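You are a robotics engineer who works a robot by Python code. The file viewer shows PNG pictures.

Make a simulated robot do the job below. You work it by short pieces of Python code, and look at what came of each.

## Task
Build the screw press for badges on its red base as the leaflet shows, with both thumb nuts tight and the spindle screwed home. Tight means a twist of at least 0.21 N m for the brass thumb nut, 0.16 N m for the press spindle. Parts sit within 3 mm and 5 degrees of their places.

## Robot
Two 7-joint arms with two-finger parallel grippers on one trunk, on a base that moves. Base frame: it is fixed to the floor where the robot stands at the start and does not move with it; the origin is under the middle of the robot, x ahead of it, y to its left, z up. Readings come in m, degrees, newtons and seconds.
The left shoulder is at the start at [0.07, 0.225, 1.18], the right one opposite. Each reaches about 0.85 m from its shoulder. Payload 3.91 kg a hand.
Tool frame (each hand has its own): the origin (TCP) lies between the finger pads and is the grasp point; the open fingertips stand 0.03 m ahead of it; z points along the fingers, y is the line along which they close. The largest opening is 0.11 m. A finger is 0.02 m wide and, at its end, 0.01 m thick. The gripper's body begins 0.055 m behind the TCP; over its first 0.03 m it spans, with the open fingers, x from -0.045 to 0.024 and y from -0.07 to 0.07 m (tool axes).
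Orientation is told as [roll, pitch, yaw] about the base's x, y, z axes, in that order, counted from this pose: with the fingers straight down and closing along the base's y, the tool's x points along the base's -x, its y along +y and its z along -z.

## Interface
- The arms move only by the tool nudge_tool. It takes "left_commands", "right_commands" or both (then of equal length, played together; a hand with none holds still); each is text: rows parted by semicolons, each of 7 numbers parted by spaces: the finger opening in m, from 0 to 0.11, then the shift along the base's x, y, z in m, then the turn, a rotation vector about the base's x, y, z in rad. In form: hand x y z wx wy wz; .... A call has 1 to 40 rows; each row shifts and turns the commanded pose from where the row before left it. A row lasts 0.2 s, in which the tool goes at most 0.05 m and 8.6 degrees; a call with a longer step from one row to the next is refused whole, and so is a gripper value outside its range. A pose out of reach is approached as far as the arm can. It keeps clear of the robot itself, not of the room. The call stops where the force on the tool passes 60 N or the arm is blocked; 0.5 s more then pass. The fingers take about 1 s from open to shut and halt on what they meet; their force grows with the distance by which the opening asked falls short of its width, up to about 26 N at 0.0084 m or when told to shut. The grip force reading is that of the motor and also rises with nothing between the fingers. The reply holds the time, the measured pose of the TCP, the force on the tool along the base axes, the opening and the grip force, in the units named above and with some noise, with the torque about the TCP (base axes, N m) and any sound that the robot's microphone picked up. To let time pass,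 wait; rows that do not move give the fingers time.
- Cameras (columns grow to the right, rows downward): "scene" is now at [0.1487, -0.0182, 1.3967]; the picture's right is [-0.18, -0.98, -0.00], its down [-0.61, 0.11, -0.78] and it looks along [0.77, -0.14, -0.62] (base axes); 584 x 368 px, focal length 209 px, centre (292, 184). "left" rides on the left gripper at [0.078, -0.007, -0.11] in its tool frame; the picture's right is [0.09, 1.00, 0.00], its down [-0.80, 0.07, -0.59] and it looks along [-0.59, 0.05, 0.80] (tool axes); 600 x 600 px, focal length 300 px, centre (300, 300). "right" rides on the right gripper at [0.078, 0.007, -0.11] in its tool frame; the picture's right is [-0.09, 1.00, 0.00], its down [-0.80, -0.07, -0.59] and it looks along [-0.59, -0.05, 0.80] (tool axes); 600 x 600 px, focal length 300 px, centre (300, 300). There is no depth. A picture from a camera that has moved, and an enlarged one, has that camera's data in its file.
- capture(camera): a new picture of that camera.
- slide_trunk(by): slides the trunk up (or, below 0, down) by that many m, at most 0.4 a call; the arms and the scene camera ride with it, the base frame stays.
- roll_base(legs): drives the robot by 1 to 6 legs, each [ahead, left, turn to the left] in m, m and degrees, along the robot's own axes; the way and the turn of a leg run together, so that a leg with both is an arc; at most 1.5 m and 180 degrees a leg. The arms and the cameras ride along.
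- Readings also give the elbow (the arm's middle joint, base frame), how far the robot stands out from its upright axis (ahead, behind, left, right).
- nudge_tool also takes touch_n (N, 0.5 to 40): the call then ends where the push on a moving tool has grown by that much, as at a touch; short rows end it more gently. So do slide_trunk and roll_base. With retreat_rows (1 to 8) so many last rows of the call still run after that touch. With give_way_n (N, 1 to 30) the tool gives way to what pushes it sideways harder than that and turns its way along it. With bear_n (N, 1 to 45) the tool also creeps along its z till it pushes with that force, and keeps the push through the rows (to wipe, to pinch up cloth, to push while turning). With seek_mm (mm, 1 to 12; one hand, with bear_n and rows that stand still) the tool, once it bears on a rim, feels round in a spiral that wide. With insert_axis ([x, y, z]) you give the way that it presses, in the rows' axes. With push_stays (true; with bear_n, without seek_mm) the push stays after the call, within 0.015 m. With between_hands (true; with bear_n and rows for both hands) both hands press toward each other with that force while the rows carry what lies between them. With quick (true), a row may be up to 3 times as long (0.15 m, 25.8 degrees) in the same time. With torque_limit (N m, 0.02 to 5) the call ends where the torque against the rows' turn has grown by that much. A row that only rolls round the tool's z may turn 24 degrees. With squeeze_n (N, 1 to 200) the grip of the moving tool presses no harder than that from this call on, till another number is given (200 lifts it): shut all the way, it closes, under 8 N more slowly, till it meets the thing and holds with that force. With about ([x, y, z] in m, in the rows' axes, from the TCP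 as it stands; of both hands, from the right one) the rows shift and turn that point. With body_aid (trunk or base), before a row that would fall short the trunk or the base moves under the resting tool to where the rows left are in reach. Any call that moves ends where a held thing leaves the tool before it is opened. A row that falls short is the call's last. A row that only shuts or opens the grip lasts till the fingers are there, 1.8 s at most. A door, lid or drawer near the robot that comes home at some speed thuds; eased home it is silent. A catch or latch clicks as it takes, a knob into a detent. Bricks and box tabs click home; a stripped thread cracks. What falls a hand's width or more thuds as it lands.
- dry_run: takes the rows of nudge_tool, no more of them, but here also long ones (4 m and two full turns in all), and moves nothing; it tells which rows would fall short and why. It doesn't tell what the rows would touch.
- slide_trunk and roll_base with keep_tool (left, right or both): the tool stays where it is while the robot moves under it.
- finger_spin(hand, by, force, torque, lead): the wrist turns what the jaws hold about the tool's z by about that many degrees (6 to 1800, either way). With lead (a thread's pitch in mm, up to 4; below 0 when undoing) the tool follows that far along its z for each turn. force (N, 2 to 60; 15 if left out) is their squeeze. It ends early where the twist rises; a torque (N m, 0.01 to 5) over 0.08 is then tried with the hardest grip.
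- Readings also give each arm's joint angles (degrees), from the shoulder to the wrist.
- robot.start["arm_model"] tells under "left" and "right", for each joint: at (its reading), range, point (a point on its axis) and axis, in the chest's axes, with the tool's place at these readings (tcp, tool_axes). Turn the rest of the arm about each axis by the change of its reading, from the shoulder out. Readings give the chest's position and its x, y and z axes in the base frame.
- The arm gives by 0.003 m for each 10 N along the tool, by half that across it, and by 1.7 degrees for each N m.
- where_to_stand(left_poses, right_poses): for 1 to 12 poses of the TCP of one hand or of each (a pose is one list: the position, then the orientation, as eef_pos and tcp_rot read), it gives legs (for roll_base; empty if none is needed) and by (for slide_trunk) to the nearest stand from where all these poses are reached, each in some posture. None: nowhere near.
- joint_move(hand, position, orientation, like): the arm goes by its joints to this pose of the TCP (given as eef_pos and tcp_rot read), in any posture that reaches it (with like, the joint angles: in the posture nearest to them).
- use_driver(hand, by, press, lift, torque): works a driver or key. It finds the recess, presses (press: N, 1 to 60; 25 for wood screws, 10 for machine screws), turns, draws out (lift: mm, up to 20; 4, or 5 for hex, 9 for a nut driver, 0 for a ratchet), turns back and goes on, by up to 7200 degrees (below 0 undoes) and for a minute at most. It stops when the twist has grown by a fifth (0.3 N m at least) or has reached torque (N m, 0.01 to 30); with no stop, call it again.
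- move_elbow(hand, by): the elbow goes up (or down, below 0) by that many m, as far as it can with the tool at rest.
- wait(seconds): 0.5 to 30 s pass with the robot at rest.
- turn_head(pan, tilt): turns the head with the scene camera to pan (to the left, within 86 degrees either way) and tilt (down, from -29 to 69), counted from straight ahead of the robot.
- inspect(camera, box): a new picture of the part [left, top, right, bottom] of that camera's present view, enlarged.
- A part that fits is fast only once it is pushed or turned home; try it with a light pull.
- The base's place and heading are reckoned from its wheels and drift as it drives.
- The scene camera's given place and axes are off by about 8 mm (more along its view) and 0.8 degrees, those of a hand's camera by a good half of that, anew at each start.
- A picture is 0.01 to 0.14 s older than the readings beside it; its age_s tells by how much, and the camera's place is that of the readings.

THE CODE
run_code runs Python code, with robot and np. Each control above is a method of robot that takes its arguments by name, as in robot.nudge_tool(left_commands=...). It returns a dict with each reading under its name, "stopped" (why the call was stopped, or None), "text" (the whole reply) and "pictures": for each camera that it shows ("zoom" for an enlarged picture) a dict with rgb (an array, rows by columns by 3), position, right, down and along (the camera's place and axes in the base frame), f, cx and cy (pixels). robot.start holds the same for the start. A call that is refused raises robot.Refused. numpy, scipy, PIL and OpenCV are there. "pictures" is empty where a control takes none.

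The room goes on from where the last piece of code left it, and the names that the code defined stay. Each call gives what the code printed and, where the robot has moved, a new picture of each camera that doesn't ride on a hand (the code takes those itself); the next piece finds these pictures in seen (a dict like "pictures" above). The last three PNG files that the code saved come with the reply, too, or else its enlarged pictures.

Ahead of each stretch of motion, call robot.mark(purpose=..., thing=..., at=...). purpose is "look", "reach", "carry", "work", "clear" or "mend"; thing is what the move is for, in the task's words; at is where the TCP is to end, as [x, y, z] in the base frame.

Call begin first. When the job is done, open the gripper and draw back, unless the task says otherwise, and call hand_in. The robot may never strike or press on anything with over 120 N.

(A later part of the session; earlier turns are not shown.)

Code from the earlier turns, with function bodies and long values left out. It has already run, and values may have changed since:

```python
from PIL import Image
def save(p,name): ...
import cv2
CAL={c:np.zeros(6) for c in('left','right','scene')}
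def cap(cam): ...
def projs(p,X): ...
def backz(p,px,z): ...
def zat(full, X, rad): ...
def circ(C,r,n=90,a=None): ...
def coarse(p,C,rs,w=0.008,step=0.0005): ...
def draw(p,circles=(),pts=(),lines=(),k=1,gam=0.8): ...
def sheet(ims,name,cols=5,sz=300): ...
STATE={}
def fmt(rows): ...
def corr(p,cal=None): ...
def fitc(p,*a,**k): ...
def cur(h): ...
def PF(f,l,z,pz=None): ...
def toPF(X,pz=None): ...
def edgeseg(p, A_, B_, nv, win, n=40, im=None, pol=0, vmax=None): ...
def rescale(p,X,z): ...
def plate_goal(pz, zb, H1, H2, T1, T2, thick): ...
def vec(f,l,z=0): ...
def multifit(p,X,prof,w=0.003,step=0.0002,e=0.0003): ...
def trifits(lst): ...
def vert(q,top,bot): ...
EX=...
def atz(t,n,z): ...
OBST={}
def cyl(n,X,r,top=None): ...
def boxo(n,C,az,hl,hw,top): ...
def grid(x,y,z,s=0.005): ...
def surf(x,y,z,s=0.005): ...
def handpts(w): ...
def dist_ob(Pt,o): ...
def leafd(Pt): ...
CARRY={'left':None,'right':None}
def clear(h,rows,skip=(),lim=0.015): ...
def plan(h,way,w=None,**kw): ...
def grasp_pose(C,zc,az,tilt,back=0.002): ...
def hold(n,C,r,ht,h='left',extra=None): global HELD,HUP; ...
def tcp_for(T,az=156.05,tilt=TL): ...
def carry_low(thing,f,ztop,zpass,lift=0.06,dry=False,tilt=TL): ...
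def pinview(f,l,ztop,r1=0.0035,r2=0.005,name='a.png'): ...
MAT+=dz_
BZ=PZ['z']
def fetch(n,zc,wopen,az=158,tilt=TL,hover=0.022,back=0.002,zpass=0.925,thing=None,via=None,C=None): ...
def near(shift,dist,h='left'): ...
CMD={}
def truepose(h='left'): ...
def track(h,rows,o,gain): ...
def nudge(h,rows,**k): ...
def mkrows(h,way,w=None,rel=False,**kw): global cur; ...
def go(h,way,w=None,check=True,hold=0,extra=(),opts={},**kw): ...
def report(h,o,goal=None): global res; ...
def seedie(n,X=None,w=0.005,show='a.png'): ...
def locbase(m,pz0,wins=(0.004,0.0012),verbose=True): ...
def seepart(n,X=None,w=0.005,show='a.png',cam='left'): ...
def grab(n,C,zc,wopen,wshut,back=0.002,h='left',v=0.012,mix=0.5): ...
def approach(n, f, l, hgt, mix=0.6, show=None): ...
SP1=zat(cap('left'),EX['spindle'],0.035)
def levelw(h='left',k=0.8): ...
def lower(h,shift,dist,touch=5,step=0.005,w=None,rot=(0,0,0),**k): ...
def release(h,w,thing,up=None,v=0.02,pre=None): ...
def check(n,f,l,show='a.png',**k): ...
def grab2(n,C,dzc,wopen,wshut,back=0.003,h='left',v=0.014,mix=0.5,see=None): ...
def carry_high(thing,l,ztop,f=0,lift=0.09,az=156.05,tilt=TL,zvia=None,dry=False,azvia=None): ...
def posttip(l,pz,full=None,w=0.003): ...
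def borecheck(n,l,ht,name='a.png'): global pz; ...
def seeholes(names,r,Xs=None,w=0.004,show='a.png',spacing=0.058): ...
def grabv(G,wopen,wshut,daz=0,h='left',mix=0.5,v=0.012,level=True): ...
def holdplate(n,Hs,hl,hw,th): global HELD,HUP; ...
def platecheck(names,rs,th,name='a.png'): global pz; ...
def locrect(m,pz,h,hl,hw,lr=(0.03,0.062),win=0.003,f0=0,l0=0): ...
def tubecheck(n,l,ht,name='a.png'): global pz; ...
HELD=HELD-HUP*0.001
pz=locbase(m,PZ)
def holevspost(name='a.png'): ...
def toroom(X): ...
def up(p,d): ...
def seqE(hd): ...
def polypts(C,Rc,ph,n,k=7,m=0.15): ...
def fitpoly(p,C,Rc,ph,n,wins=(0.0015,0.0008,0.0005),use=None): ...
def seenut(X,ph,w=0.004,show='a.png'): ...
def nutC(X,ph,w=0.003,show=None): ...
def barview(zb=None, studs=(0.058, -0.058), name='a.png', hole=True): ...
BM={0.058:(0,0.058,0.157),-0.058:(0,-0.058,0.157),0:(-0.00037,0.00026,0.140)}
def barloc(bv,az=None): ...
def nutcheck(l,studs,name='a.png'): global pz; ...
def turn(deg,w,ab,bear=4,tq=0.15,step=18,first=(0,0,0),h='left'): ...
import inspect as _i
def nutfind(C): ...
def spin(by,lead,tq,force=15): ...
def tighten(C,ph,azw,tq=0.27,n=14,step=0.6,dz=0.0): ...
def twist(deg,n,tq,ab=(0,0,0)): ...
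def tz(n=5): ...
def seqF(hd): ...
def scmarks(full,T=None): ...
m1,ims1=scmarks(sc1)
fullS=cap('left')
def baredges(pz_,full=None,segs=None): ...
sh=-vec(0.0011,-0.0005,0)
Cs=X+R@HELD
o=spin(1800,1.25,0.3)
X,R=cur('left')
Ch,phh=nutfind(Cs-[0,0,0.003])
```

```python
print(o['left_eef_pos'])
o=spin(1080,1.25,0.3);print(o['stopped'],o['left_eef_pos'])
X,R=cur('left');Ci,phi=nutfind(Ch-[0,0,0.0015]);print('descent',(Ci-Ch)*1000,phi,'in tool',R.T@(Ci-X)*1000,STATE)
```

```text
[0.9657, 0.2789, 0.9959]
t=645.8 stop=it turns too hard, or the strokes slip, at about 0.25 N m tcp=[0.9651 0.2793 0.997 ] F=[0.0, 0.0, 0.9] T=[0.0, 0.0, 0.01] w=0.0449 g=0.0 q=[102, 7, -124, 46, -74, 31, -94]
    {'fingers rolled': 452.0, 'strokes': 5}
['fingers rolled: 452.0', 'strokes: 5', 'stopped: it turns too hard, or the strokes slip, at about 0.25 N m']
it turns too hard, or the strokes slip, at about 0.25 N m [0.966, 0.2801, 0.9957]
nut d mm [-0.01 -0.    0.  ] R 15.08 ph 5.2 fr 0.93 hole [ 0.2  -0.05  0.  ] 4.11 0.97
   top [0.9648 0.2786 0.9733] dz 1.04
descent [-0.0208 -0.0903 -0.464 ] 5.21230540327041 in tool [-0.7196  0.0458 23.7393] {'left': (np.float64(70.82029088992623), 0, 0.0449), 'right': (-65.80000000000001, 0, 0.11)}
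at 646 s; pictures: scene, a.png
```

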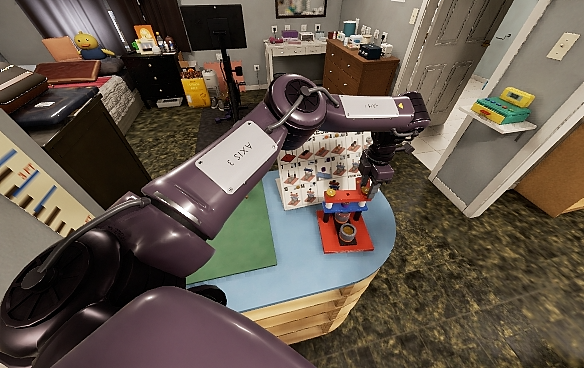

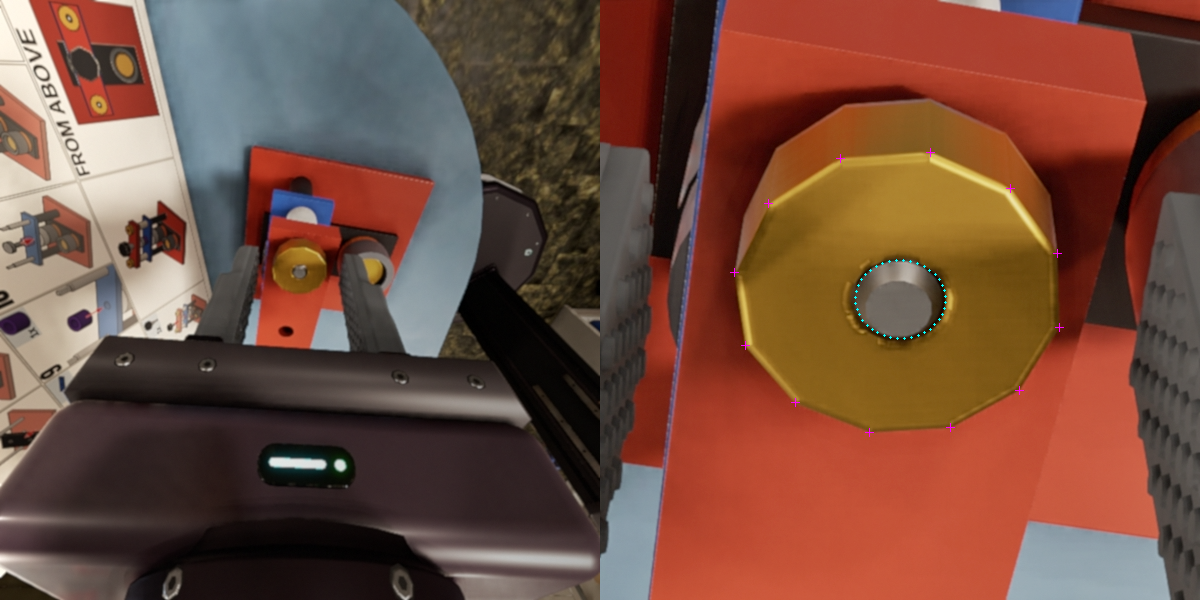

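```python
def snug(C,ph,azw,dz,tq,thing,nside=12,deg=24,n=6,wopen=None):
    per=360/nside;X,R=cur('left');a0=STATE['left'][0];b=(ph+per/2-90)%per;az=b+per*round((azw-b)/per);da=az-a0
    k=max(1,int(np.ceil(abs(da)/18)));w=STATE['left'][2];sh=(C-X)*[1,1,0]+[0,0,dz];lev=np.cross(R[:,2],[0,0,-1.])*0.7
    rows=[[w,*(sh/k),*(lev/k+[0,0,np.radians(da/k)])]]*k
    if np.linalg.norm(rows[0][4:])>0.14: k=int(np.ceil(abs(da)/7.5));rows=[[w,*(sh/k),*(lev/k+[0,0,np.radians(da/k)])]]*k
    rows=rows+[[0,0,0,0,0,0,0]]*2
    robot.mark(purpose='work',thing=thing,at=(X+sh).tolist())
    o=robot.nudge_tool(left_commands=fmt(rows),squeeze_n=200);report('left',o);STATE['left']=(az,0,0.0);return o
o=snug(Ci,phi,82,-0.0035,0.3,'second brass thumb nut')
X,R=cur('left');Cj,phj=nutfind(Ci);print('in tool',R.T@(Cj-X)*1000,np.degrees(np.arctan2(R[1,0],R[0,0])))
o=twist(24,6,0.3,(Cj-X)*[1,1,0])
Ck,phk=nutfind(Cj)
```

```text
t=647.7 stop=None tcp=[0.9656 0.279  0.9925] F=[-2.5, 2.1, -0.2] T=[0.02, -0.02, 0.02] w=0.029 g=25.9 q=[101, 9, -122, 47, -75, 28, -85]
nut d mm [ 0.02 -0.01  0.  ] R 14.8 ph 4.9 fr 0.89 hole [0.06 0.01 0.  ] 3.97 0.93
   top [0.9656 0.2791 0.9717] dz -1.55
in tool [-0.026  -0.0154 20.7475] 80.10679827734823
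t=650.1 stop=None tcp=[0.964  0.2772 0.9922] F=[-0.9, -1.4, 1.3] T=[0.01, 0.0, 0.2] w=0.0294 g=26.0 q=[103, 8, -127, 48, -71, 33, -106]
   turned 23.85 None ["left joints allow a turn about the tool's z of: [80.0, -290.0]"]
nut d mm [-0.02  0.01  0.  ] R 14.98 ph 25.4 fr 0.76 hole [-0.03 -0.18  0.  ] 4.27 0.79
   top [0.9647 0.2783 0.9718] dz 0.1
at 650 s; pictures: scene, a.png
```

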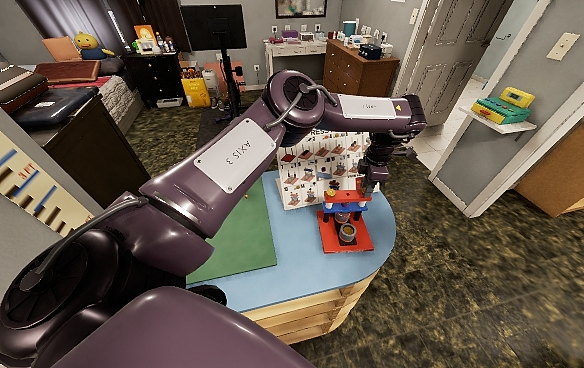

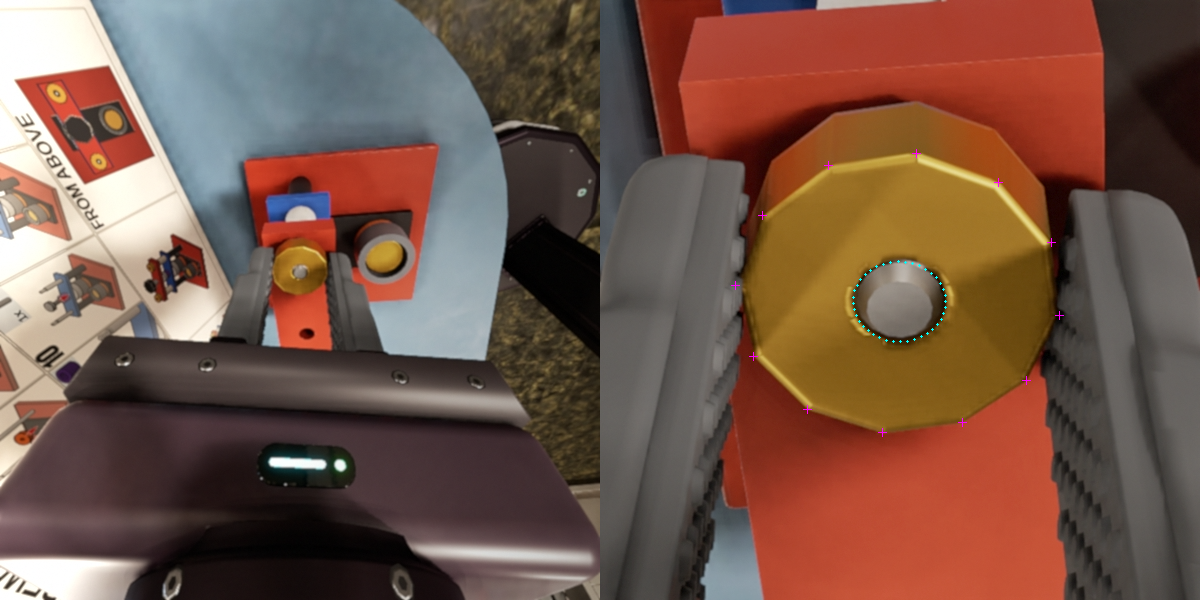

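```python
sc=cap('scene');m2,ims2=scmarks(sc)
lf=cap('left')
for X_,r in ((PF(0,0,BZ+0.140),0.0054),):
    p=zat(lf,X_,0.012);o_=fitc(p,coarse(p,X_,[r],0.004),r,(0.001,0.0005));print('hole',np.round(toPF(o_['C'])*1000,2),o_['fr'])
print('nut2',np.round(toPF(Ck)*1000,2))
sheet(ims2[1:],'a.png',2,584)
```

```text
nut2 [ 10.4 -12.    0. ] 14.57 0.8
nut1 [-0.6  0.5  0. ] 14.81 0.98
hole [-0.8  0.4  0. ] 5.46 1.0
hole [ -0.13   1.09 956.8 ] 1.0
nut2 [ -0.19 -57.23 971.84]
at 650 s; pictures: a.png
```

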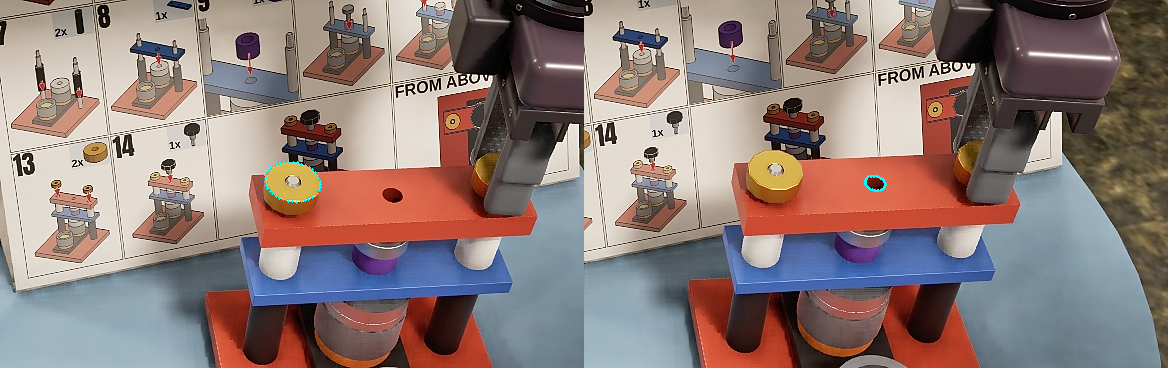

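```python
tz(2)
X,R=cur('left');o=twist(32,8,0.25,(Ck-X)*[1,1,0])
Cl,phl=nutfind(Ck)
```

```text
Tz [0.09, 0.11] 0.1 [-0.24, -0.46, 1.61]
t=653.5 stop=None tcp=[0.964  0.2777 0.9926] F=[-1.5, 1.7, -0.5] T=[0.12, 0.09, 0.2] w=0.0286 g=26.0 q=[105, 8, -131, 51, -67, 36, -134]
   turned 31.81 None ["left joints allow a turn about the tool's z of: [50.0, -320.0]"]
nut d mm [ 0.01 -0.01  0.  ] R 15.03 ph 24.5 fr 0.93 hole [0.01 0.   0.  ] 4.32 0.86
   top [0.9659 0.2786 0.9724] dz 0.54
at 653 s; pictures: scene, a.png
```

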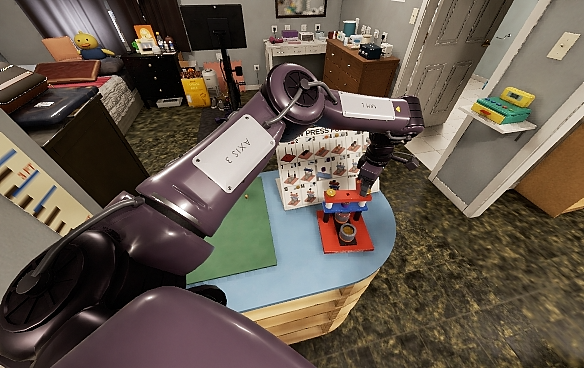

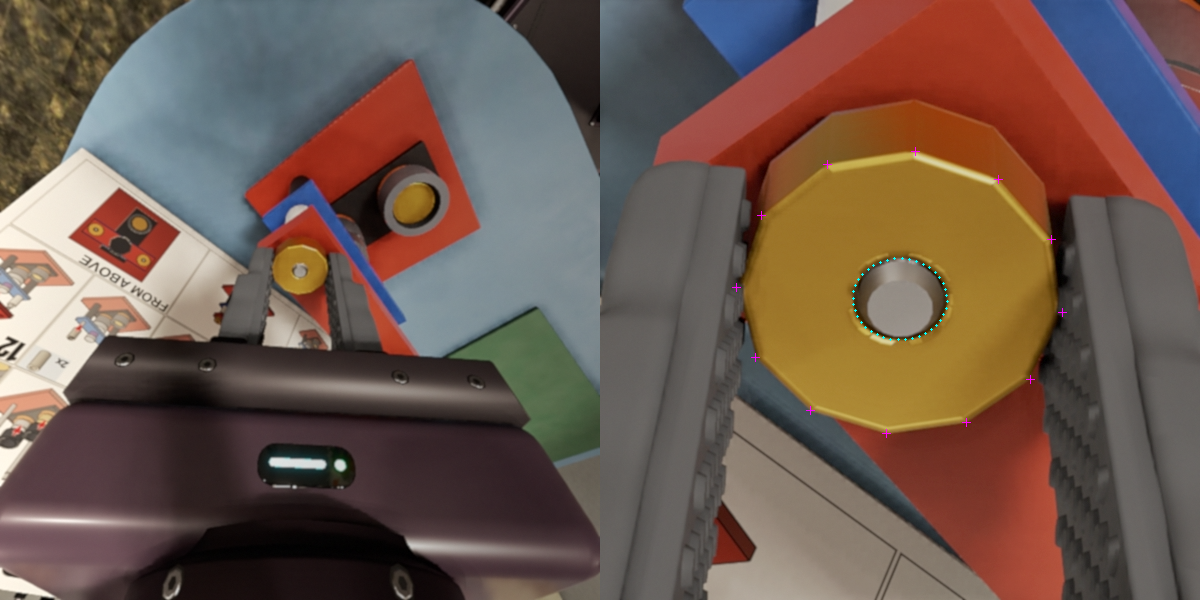

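```python
b=tz(3)
X,R=cur('left');o=twist(24,6,max(0.1,0.27-b),(Cl-X)*[1,1,0])
Cm,phm=nutfind(Cl)
```

```text
Tz [0.11, 0.02, 0.11] 0.08 [-2.22, 2.81, 1.44]
t=657.3 stop=None tcp=[0.9654 0.2786 0.9925] F=[-0.5, 2.3, 2.3] T=[0.12, -0.01, 0.25] w=0.0294 g=25.6 q=[108, 6, -138, 53, -60, 41, -154]
   turned 23.9 None ["left joints allow a turn about the tool's z of: [20.0, -340.0]"]
nut d mm [-0.   -0.01  0.  ] R 14.97 ph 23.5 fr 0.93 hole [-0.04  0.    0.  ] 4.32 0.92
   top [0.9661 0.2786 0.9724] dz -0.02
at 657 s; pictures: scene, a.png
```

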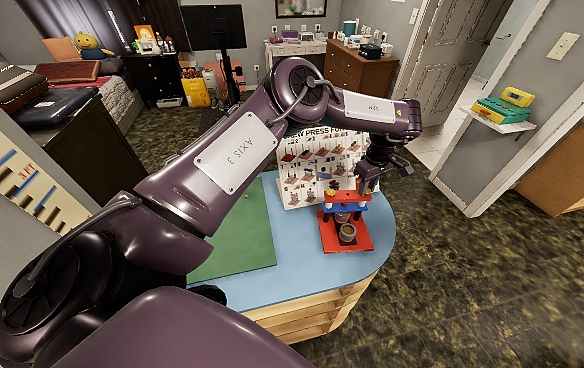

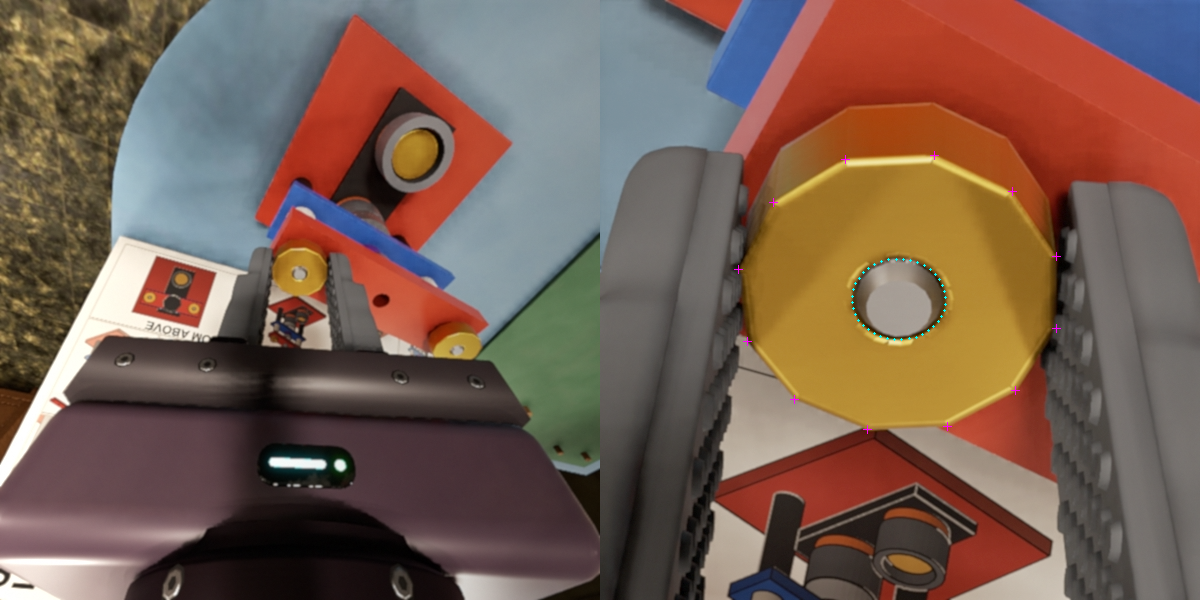

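```python
print(type(SP1),SP1['rgb'].shape if isinstance(SP1,dict) else None)
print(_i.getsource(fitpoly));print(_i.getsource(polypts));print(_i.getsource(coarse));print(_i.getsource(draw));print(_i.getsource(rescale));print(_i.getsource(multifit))
Image.fromarray(cv2.resize(SP1['rgb'],None,fx=2,fy=2,interpolation=cv2.INTER_CUBIC)).save('a.png')
Image.fromarray(ims1[0]).save('b.png')
```

```text
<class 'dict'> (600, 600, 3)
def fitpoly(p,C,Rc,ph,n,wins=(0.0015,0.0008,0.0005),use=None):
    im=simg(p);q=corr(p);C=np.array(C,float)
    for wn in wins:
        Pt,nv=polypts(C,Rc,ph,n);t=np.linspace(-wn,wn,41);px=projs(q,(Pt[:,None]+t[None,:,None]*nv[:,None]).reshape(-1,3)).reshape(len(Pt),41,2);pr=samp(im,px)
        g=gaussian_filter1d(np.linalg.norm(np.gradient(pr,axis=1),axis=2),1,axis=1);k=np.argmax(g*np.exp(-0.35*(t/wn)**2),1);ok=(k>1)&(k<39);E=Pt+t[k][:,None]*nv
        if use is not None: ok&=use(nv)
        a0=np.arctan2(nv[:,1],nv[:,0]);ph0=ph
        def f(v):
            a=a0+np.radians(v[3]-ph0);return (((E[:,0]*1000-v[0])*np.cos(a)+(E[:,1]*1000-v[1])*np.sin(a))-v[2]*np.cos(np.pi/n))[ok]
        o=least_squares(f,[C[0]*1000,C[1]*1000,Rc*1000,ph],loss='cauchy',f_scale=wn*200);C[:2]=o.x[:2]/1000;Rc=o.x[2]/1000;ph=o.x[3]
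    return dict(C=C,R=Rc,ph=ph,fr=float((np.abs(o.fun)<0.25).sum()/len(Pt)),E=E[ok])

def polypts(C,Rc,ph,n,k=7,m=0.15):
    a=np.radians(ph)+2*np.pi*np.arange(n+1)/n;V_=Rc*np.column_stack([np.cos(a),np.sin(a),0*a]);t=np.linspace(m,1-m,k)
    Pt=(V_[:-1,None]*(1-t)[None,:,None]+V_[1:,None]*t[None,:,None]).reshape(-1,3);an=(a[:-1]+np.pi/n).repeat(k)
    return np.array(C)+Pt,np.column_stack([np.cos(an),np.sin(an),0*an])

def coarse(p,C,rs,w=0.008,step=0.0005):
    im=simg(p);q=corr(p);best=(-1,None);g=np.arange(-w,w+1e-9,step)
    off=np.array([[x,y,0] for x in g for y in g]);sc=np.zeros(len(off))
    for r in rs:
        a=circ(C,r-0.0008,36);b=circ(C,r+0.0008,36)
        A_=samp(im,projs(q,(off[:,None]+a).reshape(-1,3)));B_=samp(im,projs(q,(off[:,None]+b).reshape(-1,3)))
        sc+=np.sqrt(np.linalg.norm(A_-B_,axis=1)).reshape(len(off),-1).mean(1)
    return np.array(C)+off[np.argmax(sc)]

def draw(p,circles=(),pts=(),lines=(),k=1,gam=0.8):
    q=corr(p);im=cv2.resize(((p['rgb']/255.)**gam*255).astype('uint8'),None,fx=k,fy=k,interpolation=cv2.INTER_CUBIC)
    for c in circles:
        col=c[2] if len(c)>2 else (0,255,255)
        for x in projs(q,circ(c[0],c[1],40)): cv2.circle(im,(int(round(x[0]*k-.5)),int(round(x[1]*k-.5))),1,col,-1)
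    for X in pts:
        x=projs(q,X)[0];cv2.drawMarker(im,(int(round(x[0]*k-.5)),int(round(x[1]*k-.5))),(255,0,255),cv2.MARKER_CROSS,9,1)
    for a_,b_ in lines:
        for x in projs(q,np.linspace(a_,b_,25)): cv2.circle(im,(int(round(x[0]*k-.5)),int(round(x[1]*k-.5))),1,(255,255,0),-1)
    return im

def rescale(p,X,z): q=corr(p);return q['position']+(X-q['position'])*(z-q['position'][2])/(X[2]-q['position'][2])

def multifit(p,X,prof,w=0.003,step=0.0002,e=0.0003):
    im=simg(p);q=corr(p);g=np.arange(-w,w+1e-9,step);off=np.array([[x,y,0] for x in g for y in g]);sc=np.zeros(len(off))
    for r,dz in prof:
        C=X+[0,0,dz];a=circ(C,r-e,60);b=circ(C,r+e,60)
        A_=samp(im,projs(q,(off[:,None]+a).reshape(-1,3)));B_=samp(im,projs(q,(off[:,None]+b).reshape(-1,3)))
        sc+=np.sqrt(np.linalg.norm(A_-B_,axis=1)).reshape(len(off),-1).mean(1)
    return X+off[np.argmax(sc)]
at 657 s; pictures: a.png, b.png
```

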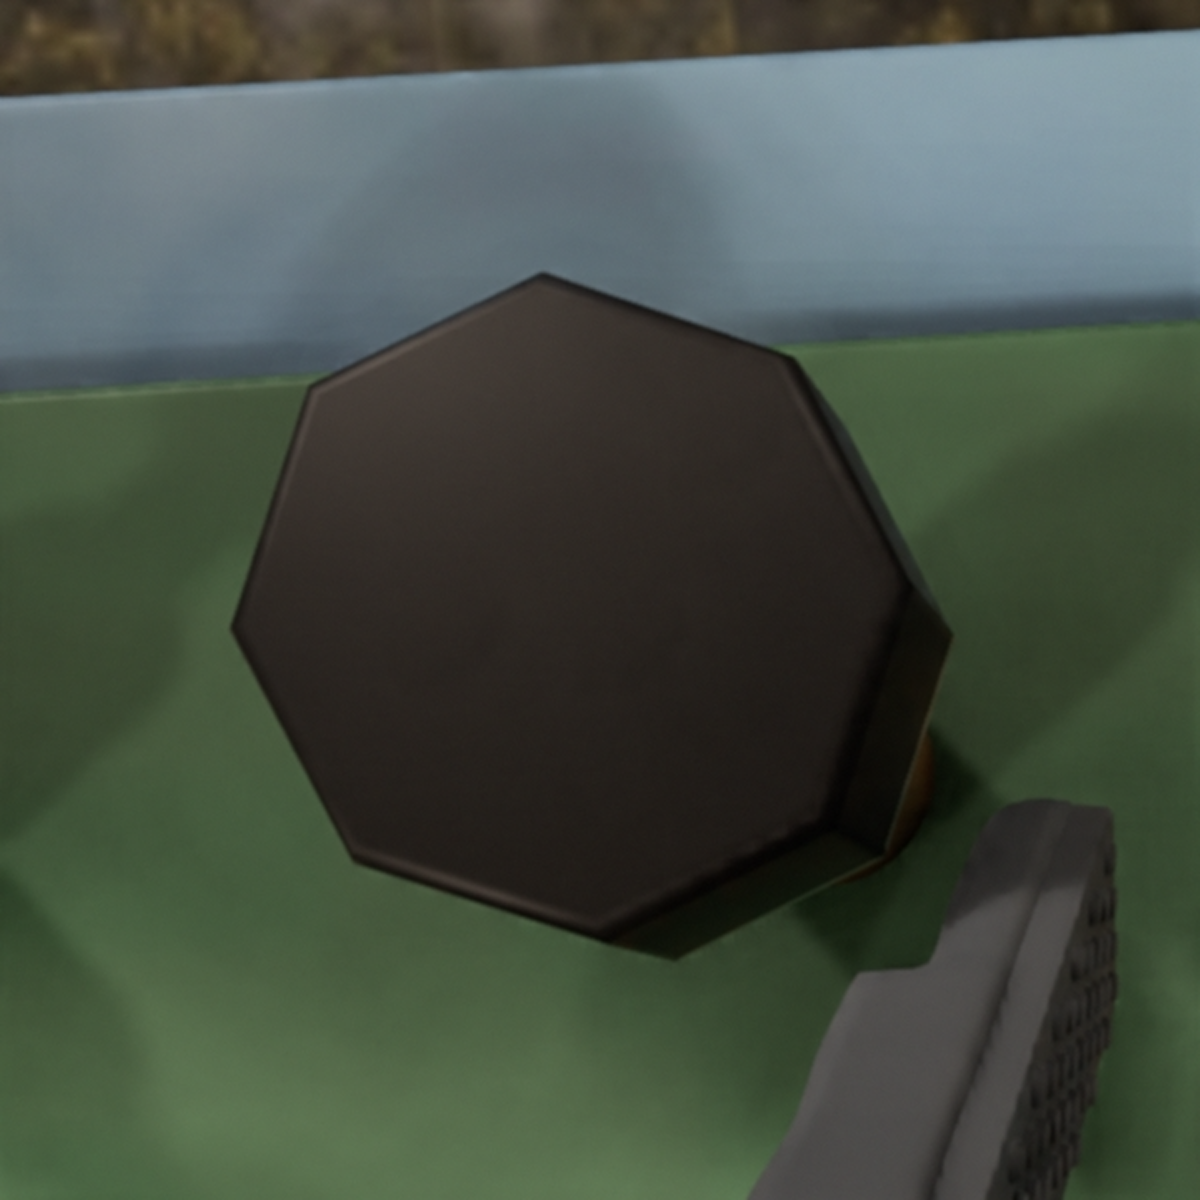

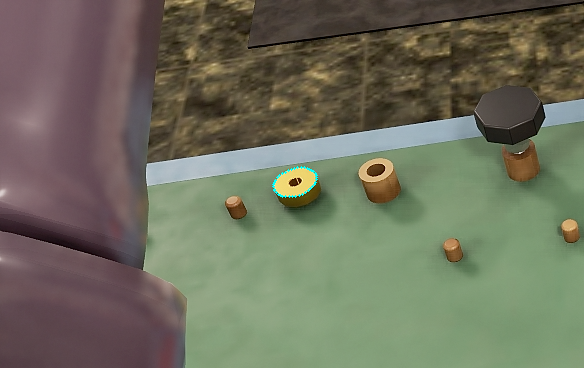

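```python
q=corr(SP1);print(q['position'],q['along'])
top=np.array([(542,273),(795,357),(908,585),(835,828),(603,938),(353,860),(231,627),(310,383)])/2.;bot=np.array([(952,634),(886,858),(675,960)])/2.
for z in (0.865,0.869,0.873):
    P=backz(q,top,z);c=P.mean(0);d=P-c;r=np.hypot(d[:,0],d[:,1]);a=np.degrees(np.arctan2(d[:,1],d[:,0]));print(z,c,np.round(r*1000,1),np.round(a%45,1))
    for th in (0.012,0.014,0.016):
        B=backz(q,bot,z-th);print('  ',th,np.round((B-P[2:5])[:,:2]*1000,1).tolist())
# holder and knob as seen from the hover over nut 2
Image.fromarray(cv2.resize(fullS['rgb'][130:330,480:600],None,fx=4,fy=4,interpolation=cv2.INTER_CUBIC)).save('a.png')
sc=cap('scene');lf=cap('left');print(projs(corr(lf),EX['spindle']),projs(corr(sc),EX['spindle']))
rt=cap('right');print(projs(corr(rt) if 'right' in CAL else rt,EX['spindle']));save(rt,'b.png')
```

```text
[ 0.637  -0.0204  1.0097] [ 0.0272  0.0419 -0.9988]
0.865 [ 0.5814 -0.0616  0.865 ] [24.7 24.8 24.6 25.1 24.6 24.8 24.8 24.9] [30.5 29.6 30.  30.  30.2 30.  29.7 29.9]
   0.012 [[0.8, 0.6], [0.8, 0.7], [0.9, 0.8]]
   0.014 [[0.2, 0.3], [0.4, 0.3], [0.5, 0.2]]
   0.016 [[-0.5, 0.1], [-0.0, -0.1], [0.1, -0.4]]
0.869 [ 0.583  -0.0605  0.869 ] [24.  24.1 23.9 24.4 24.  24.1 24.1 24.2] [30.5 29.6 30.  30.  30.2 30.  29.7 29.9]
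   0.012 [[0.7, 0.5], [0.7, 0.6], [0.8, 0.7]]
   0.014 [[0.0, 0.3], [0.3, 0.2], [0.4, 0.1]]
   0.016 [[-0.6, 0.1], [-0.1, -0.1], [0.0, -0.5]]
0.873 [ 0.5845 -0.0594  0.873 ] [23.3 23.5 23.2 23.7 23.3 23.4 23.4 23.5] [30.5 29.6 30.  30.  30.2 30.  29.7 29.9]
   0.012 [[0.5, 0.5], [0.6, 0.5], [0.7, 0.6]]
   0.014 [[-0.1, 0.2], [0.2, 0.1], [0.3, -0.0]]
   0.016 [[-0.7, 0.0], [-0.2, -0.2], [-0.1, -0.6]]
[[485.1116 461.1952]] [[236.2609 175.9352]]
[[1039.2203   78.2161]]
at 657 s; pictures: a.png, b.png
```

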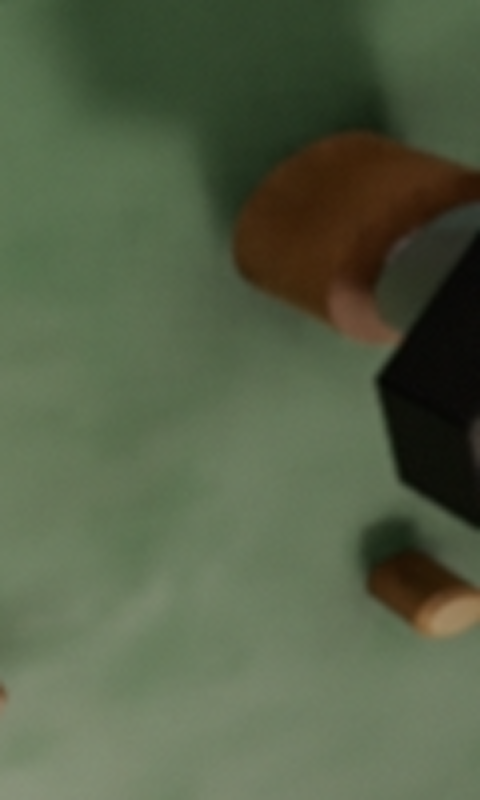

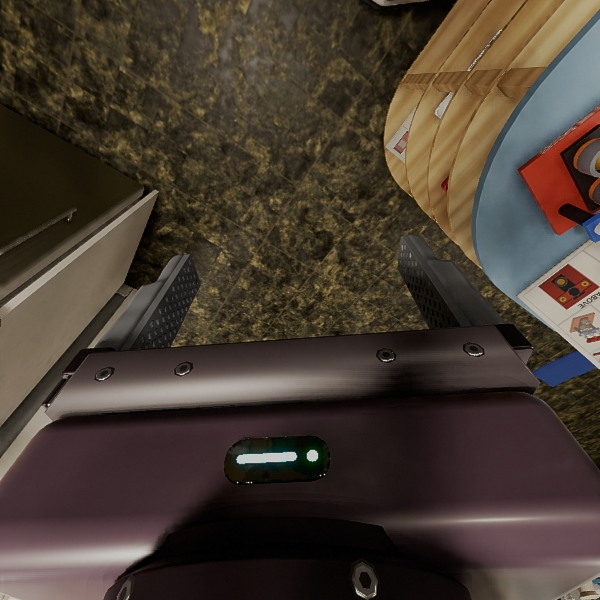

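```python
X,R=cur('left');a0=np.degrees(np.arctan2(R[1,0],R[0,0]));STATE['left']=(a0,0,0.046);CMD['left']=[X,R];CARRY['left']=None
OBST['nut2P']=('c',PF(0,-0.058,0)[:2],0.0151,BZ+0.157)
SP=np.array([0.5826,-0.0585,0.869]);Hs=SP+[0,0,0.018+0.036]
way=[(*(X+[0,0,0.045]),a0+15,0,0.046),(0.95,0.15,1.04,70,0,0.06),(0.85,0.0,0.985,112,0,0.06),(0.68,-0.07,0.945,138,0,0.06),(*(Hs+[0.005,0,0.004]),142.5,0,0.06),(*Hs,142.5,0,0.06)]
kw=dict(v=0.04,rad=[0.025,0.06,0.06,0.05,0.003])
rows,_=mkrows('left',way,**kw);print(len(rows),clear('left',rows,lim=0.04),robot.dry_run(left_commands=fmt([[0.046,0,0,0,0,0,0]]+rows))['text'])
```

```text
24 {'spindle': (np.float64(21.9), 23), 'postL': (np.float64(29.3), 10), 'postR': (np.float64(16.4), 0), 'ramP': (np.float64(36.0), 0), 'wR': (np.float64(26.4), 0), 'redP': (np.float64(8.1), 0), 'nut1P': (np.float64(28.6), 10), 'nut2P': (np.float64(7.5), 0)} every row is in reach
at 657 s; pictures: scene
```

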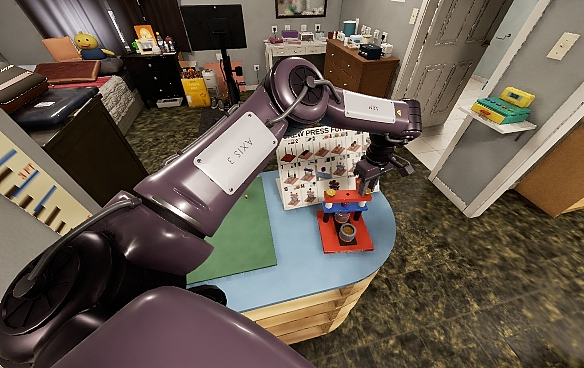

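```python
robot.mark(purpose='clear',thing='second brass thumb nut',at=(X+[0,0,0.045]).tolist())
nudge('left',[[0.046,0,0,0,0,0,0]])
X,R=cur('left');CMD['left']=[X,R]
robot.mark(purpose='reach',thing='press spindle',at=(SP+[0,0,0.017]).tolist())
go('left',way,**kw)
def knob(C,ph,w=0.005,show='a.png',Rk=0.024):
    full=cap('left');p=zat(full,C,0.034);C_=coarse(p,C,[0.023],w) if w else C;o=fitpoly(p,C_,Rk,ph,8,wins=(0.002,0.001,0.0006));X,R=cur('left')
    print('knob d',np.round((o['C']-C)*1000,2),'R',round(o['R']*1000,2),'ph',round(o['ph'],1),'fr',round(o['fr'],2),'in tool',np.round(R.T@(o['C']-X)*1000,2))
    if show: Image.fromarray(np.hstack([full['rgb'],draw(p,[],pts=polypts(o['C'],o['R'],o['ph'],8,2,0)[0][::2],gam=0.6)])).save(show)
    o['p']=p;return o
k1=knob(SP,30)
sc=cap('scene');SPs=zat(sc,SP-[0,0,0.02],0.04);save(SPs,'b.png')
```

```text
t=658.2 stop=None tcp=[0.9646 0.2789 0.9931] F=[1.4, 0.0, -0.4] T=[0.0, -0.02, 0.0] w=0.0463 g=0.0 q=[108, 6, -138, 53, -61, 41, -154]
   meas-cmd mm [-0.6  0.3  0.5]
t=663.4 stop=None tcp=[ 0.5778 -0.0605  0.9233] rot_err=[ 0.15 -0.3  -0.02] F=[-0.4, 0.3, 0.4] T=[0.02, -0.02, 0.02] w=0.0602 g=0.0 q=[92, 52, -132, 30, -69, 35, -78]
   meas-cmd mm [0. 0. 0.]
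knob d [ 1.91 -1.58  0.  ] R 24.07 ph 30.3 fr 0.88 in tool [-4.92  4.16 54.38]
at 663 s; pictures: scene, a.png, b.png
```

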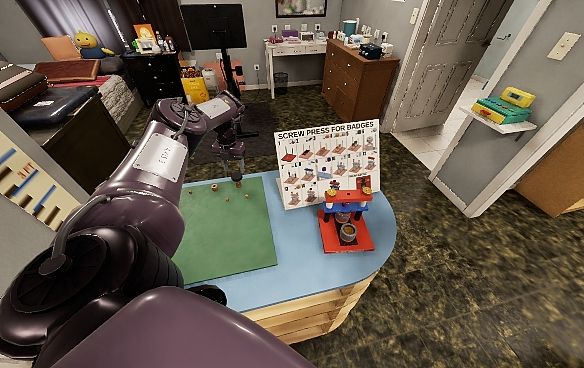

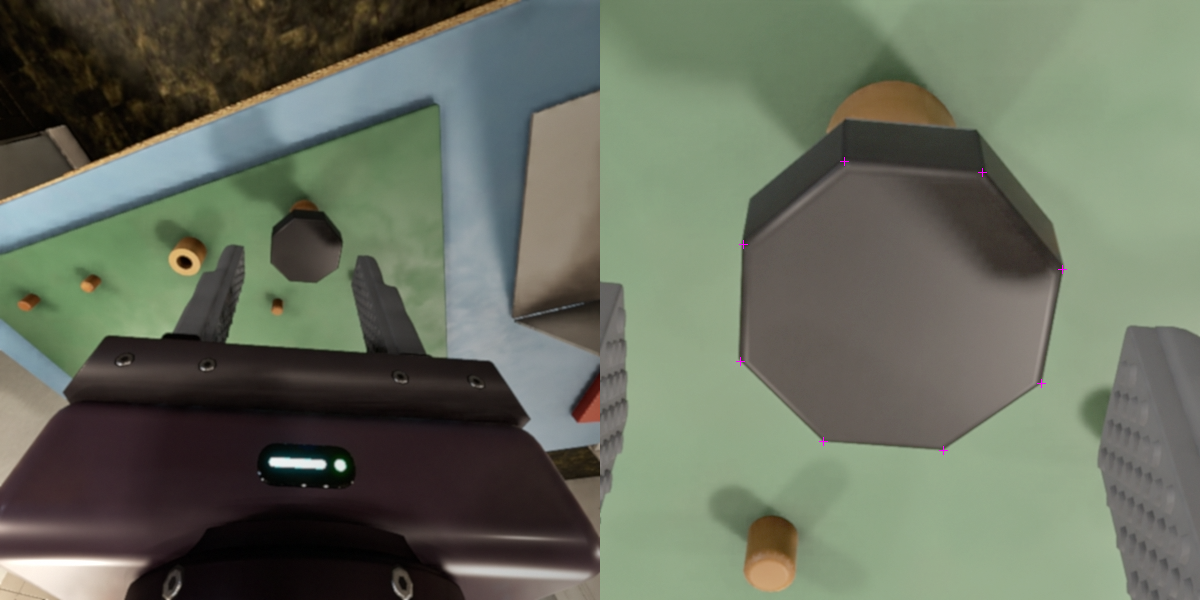

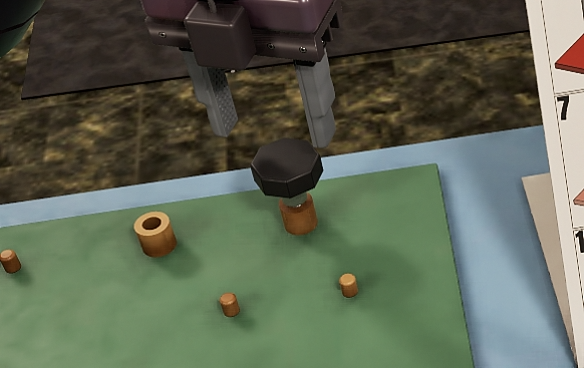

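```python
sc=cap('scene');ps=zat(sc,SP-[0,0,0.025],0.02)
o2=fitpoly(ps,k1['C'],0.024,30.3,8,wins=(0.003,0.0015,0.001));print(o2['C'],o2['R'],o2['ph'],o2['fr'])
qa,qb,qc=corr(k1['p']),corr(ps),corr(SP1)
o3=fitpoly(SP1,np.array([0.583,-0.0605,0.869]),0.024,30,8);print(o3['C'],o3['R'])
for z in (0.865,0.867,0.869,0.871):
    print(z,rescale(k1['p'],k1['C'],z),rescale(ps,o2['C'],z),round(k1['R']*1000*(qa['position'][2]-z)/(qa['position'][2]-0.869),2),round(o2['R']*1000*(qb['position'][2]-z)/(qb['position'][2]-0.869),2))
C=o2['C'];im=draw(ps,[(np.r_[C[:2],MAT+0.022],0.0125),(np.r_[C[:2],MAT],0.0125,(255,255,0))],pts=polypts(C,o2['R'],o2['ph'],8,2,0)[0][::2],k=3,gam=0.6)
Image.fromarray(im[200:1000,500:1300]).save('a.png')
C=k1['C'];Image.fromarray(draw(k1['p'],[(np.r_[C[:2],MAT],0.0125,(255,255,0))],pts=polypts(C-[0,0,0.014],k1['R'],k1['ph'],8,2,0)[0][::2],k=2,gam=0.6)[:700,200:1000]).save('b.png')
```

```text
[ 0.5811 -0.0589  0.869 ] 0.024146843740578832 24.918115960326137 0.6964285714285714
[ 0.5826 -0.0608  0.869 ] 0.023796719438566788
0.865 [ 0.5863 -0.0611  0.865 ] [ 0.5765 -0.0582  0.865 ] 24.64 24.31
0.867 [ 0.5854 -0.0606  0.867 ] [ 0.5788 -0.0586  0.867 ] 24.36 24.23
0.869 [ 0.5845 -0.0601  0.869 ] [ 0.5811 -0.0589  0.869 ] 24.07 24.15
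0.871 [ 0.5836 -0.0596  0.871 ] [ 0.5834 -0.0592  0.871 ] 23.79 24.07
at 663 s; pictures: a.png, b.png
```

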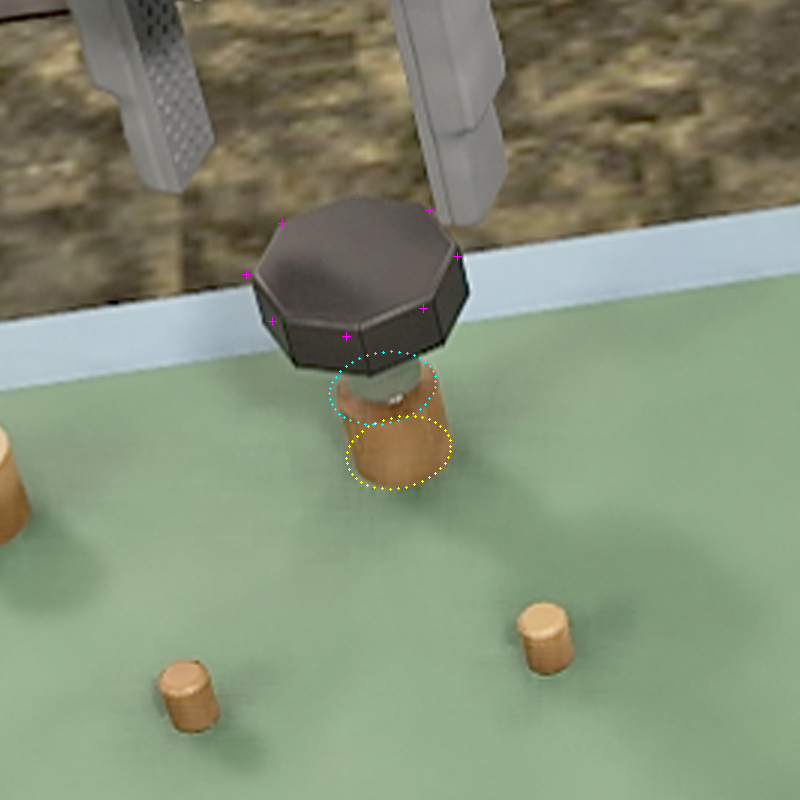

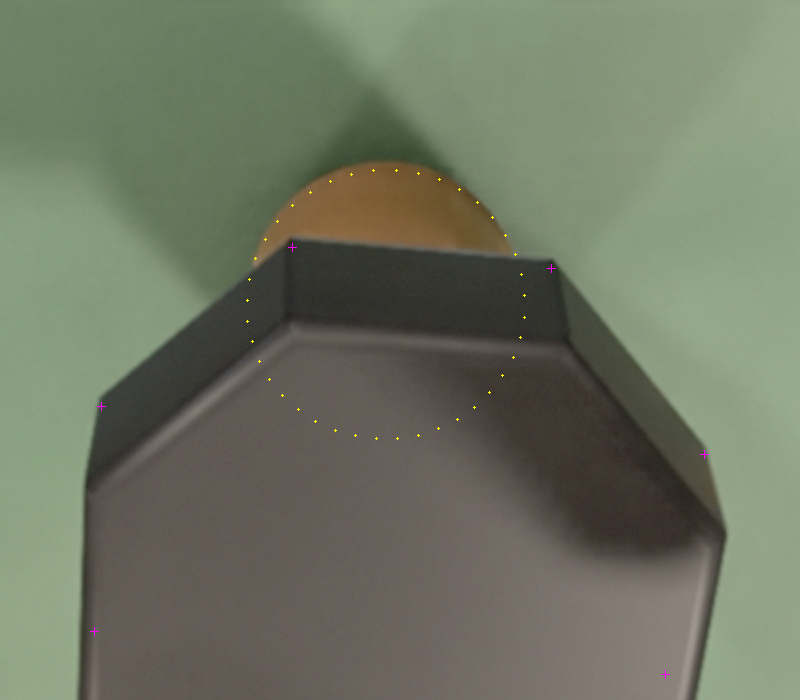

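```python
KC=np.array([0.5838,-0.0597,0.8705]);OBST['spindle']=('c',KC[:2],0.0225,KC[2])
G=KC+[0,0,0.0171];grabv(G,0.06,None,mix=0.0,daz=0.3)
k2=knob(KC,30.3,w=0.004);X,R=cur('left');print(np.degrees(R[:2,2]))
```

```text
near {}
t=665.4 stop=None tcp=[ 0.5875 -0.0572  0.8863] F=[0.2, 0.2, 0.3] T=[0.04, 0.01, -0.01] w=0.0602 g=0.0 q=[88, 53, -128, 33, -64, 31, -74]
   meas-cmd mm [ 3.   2.  -1.1]
knob d [-0.12  1.51  0.  ] R 23.65 ph 30.4 fr 0.89 in tool [ 2.45 -3.   15.81]
[-0.363  -0.2733]
at 665 s; pictures: scene, a.png
```

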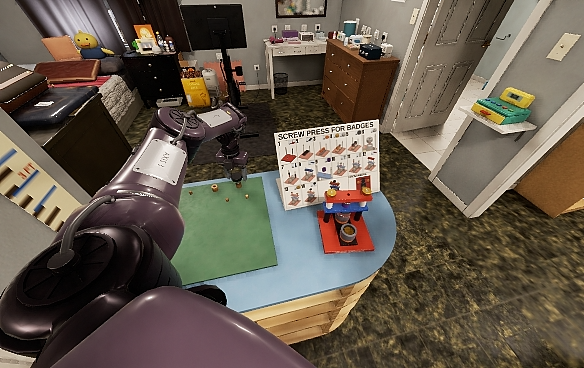

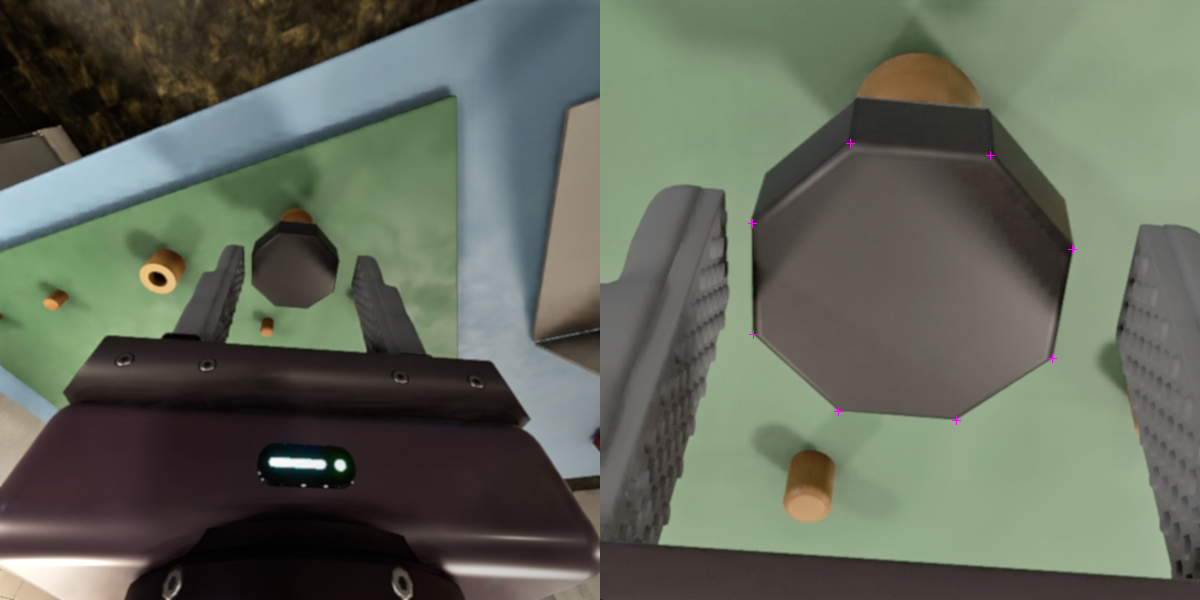

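```python
KC2=rescale(k2['p'],k2['C'],0.8695);X,R=cur('left');sh=(KC2-X)*[1,1,0]*0.85;print(sh*1000)
nudge('left',[[0.052,*sh,*(np.cross(R[:,2],[0,0,-1.])*0.5)]])
k3=knob(KC2,30.4,w=0.003);X,R=cur('left');print(np.degrees(R[:2,2]))
```

```text
[-2.8691 -1.1308 -0.    ]
t=666.1 stop=None tcp=[ 0.5859 -0.0599  0.8858] F=[0.3, 0.8, -0.7] T=[0.05, -0.02, -0.02] w=0.0517 g=0.1 q=[87, 53, -128, 32, -64, 32, -75]
   meas-cmd mm [ 3.3  0.3 -1.2]
knob d [ 0.96 -0.71  0.  ] R 23.84 ph 30.4 fr 0.89 in tool [ 0.96  0.06 16.28]
[0.0334 0.0871]
at 666 s; pictures: scene, a.png
```

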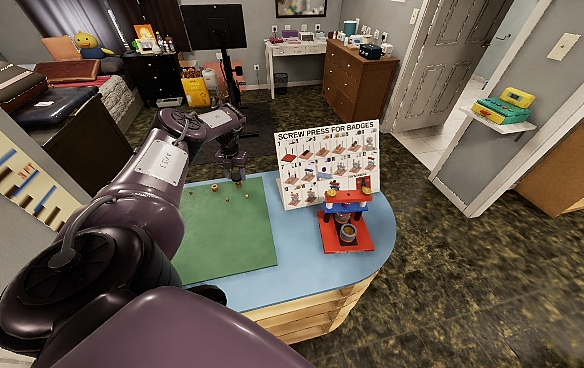

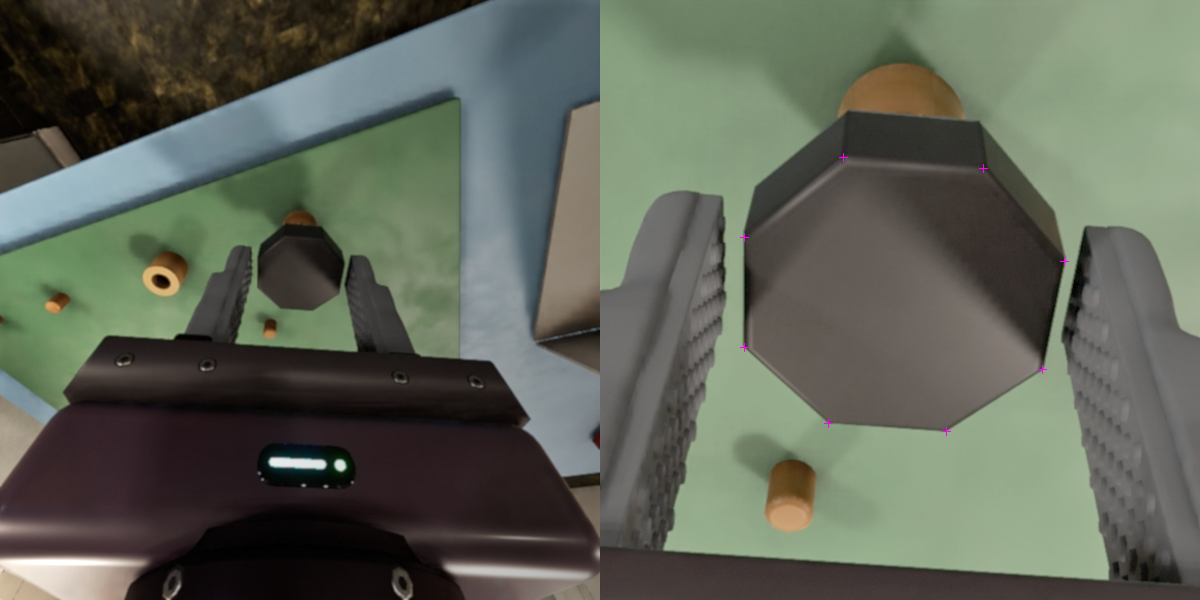

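```python
nudge('left',[[0.034,0,0,0,0,0,0]]*2)
k4=knob(k3['C'],30.4,w=0.002);X,R=cur('left')
KT=rescale(k4['p'],k4['C'],0.8690)
OBST.pop('spindle');OBST['holderS']=('c',KT[:2].copy(),0.0125,MAT+0.022)
shank=np.vstack([circ(KT-[0,0,k],0.0085 if k<0.04 else 0.005,12) for k in np.linspace(0.016,0.063,8)])
hold('spindle',KT,0.024,0.015,extra=shank)
CMD['left'][0]=X+np.array([0.0007,0.0008,0.0005])
AZ=142.8
g=tcp_for(PF(BM[0][0],BM[0][1],BZ+0.140+0.063+0.012),AZ,0);print(g)
way=[(*(X+[0,0,0.055]),AZ,0),(0.70,-0.07,0.96,AZ,0),(0.86,0.01,1.015,AZ,0),(0.925,0.13,1.066,AZ,0),(*(g+[0,0,0.012]),AZ,0),(*g,AZ,0)]
kw=dict(w=0.034,v=0.032,rad=[0.022,0.06,0.06,0.04,0.01])
rows,_=mkrows('left',way,**kw);nr=clear('left',rows,lim=0.025);t=robot.dry_run(left_commands=fmt(rows))['text'];print(len(rows),nr,t);print(np.round(rows,4)[:5])
```

```text
t=666.9 stop=None tcp=[ 0.5853 -0.06    0.8867] F=[0.6, 0.1, 1.0] T=[0.01, 0.02, 0.0] w=0.0469 g=25.7 q=[87, 52, -128, 31, -64, 33, -75]
   meas-cmd mm [ 2.2  0.2 -0.2]
knob d [-0.06 -0.28  0.  ] R 24.07 ph 30.0 fr 0.82 in tool [ 0.48  0.23 17.25]
held [ 0.17  0.25 17.75]
[0.9414 0.2248 1.0495]
21 {'postL': (np.float64(8.7), 17), 'mat': (np.float64(2.6), 0), 'redP': (np.float64(11.5), 20), 'nut1P': (np.float64(8.6), 18), 'holderS': (np.float64(-7.7), 0)} every row is in reach
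[[ 0.034  -0.0001 -0.0002  0.0112 -0.      0.      0.001 ]
 [ 0.034  -0.0002 -0.0003  0.0223 -0.      0.      0.002 ]
 [ 0.034   0.0165 -0.0018  0.0233 -0.      0.      0.0018]
 [ 0.034   0.0305 -0.0027  0.0052 -0.      0.     -0.0001]
 [ 0.034   0.0305 -0.0016  0.0052 -0.      0.     -0.0002]]
at 667 s; pictures: scene, a.png
```

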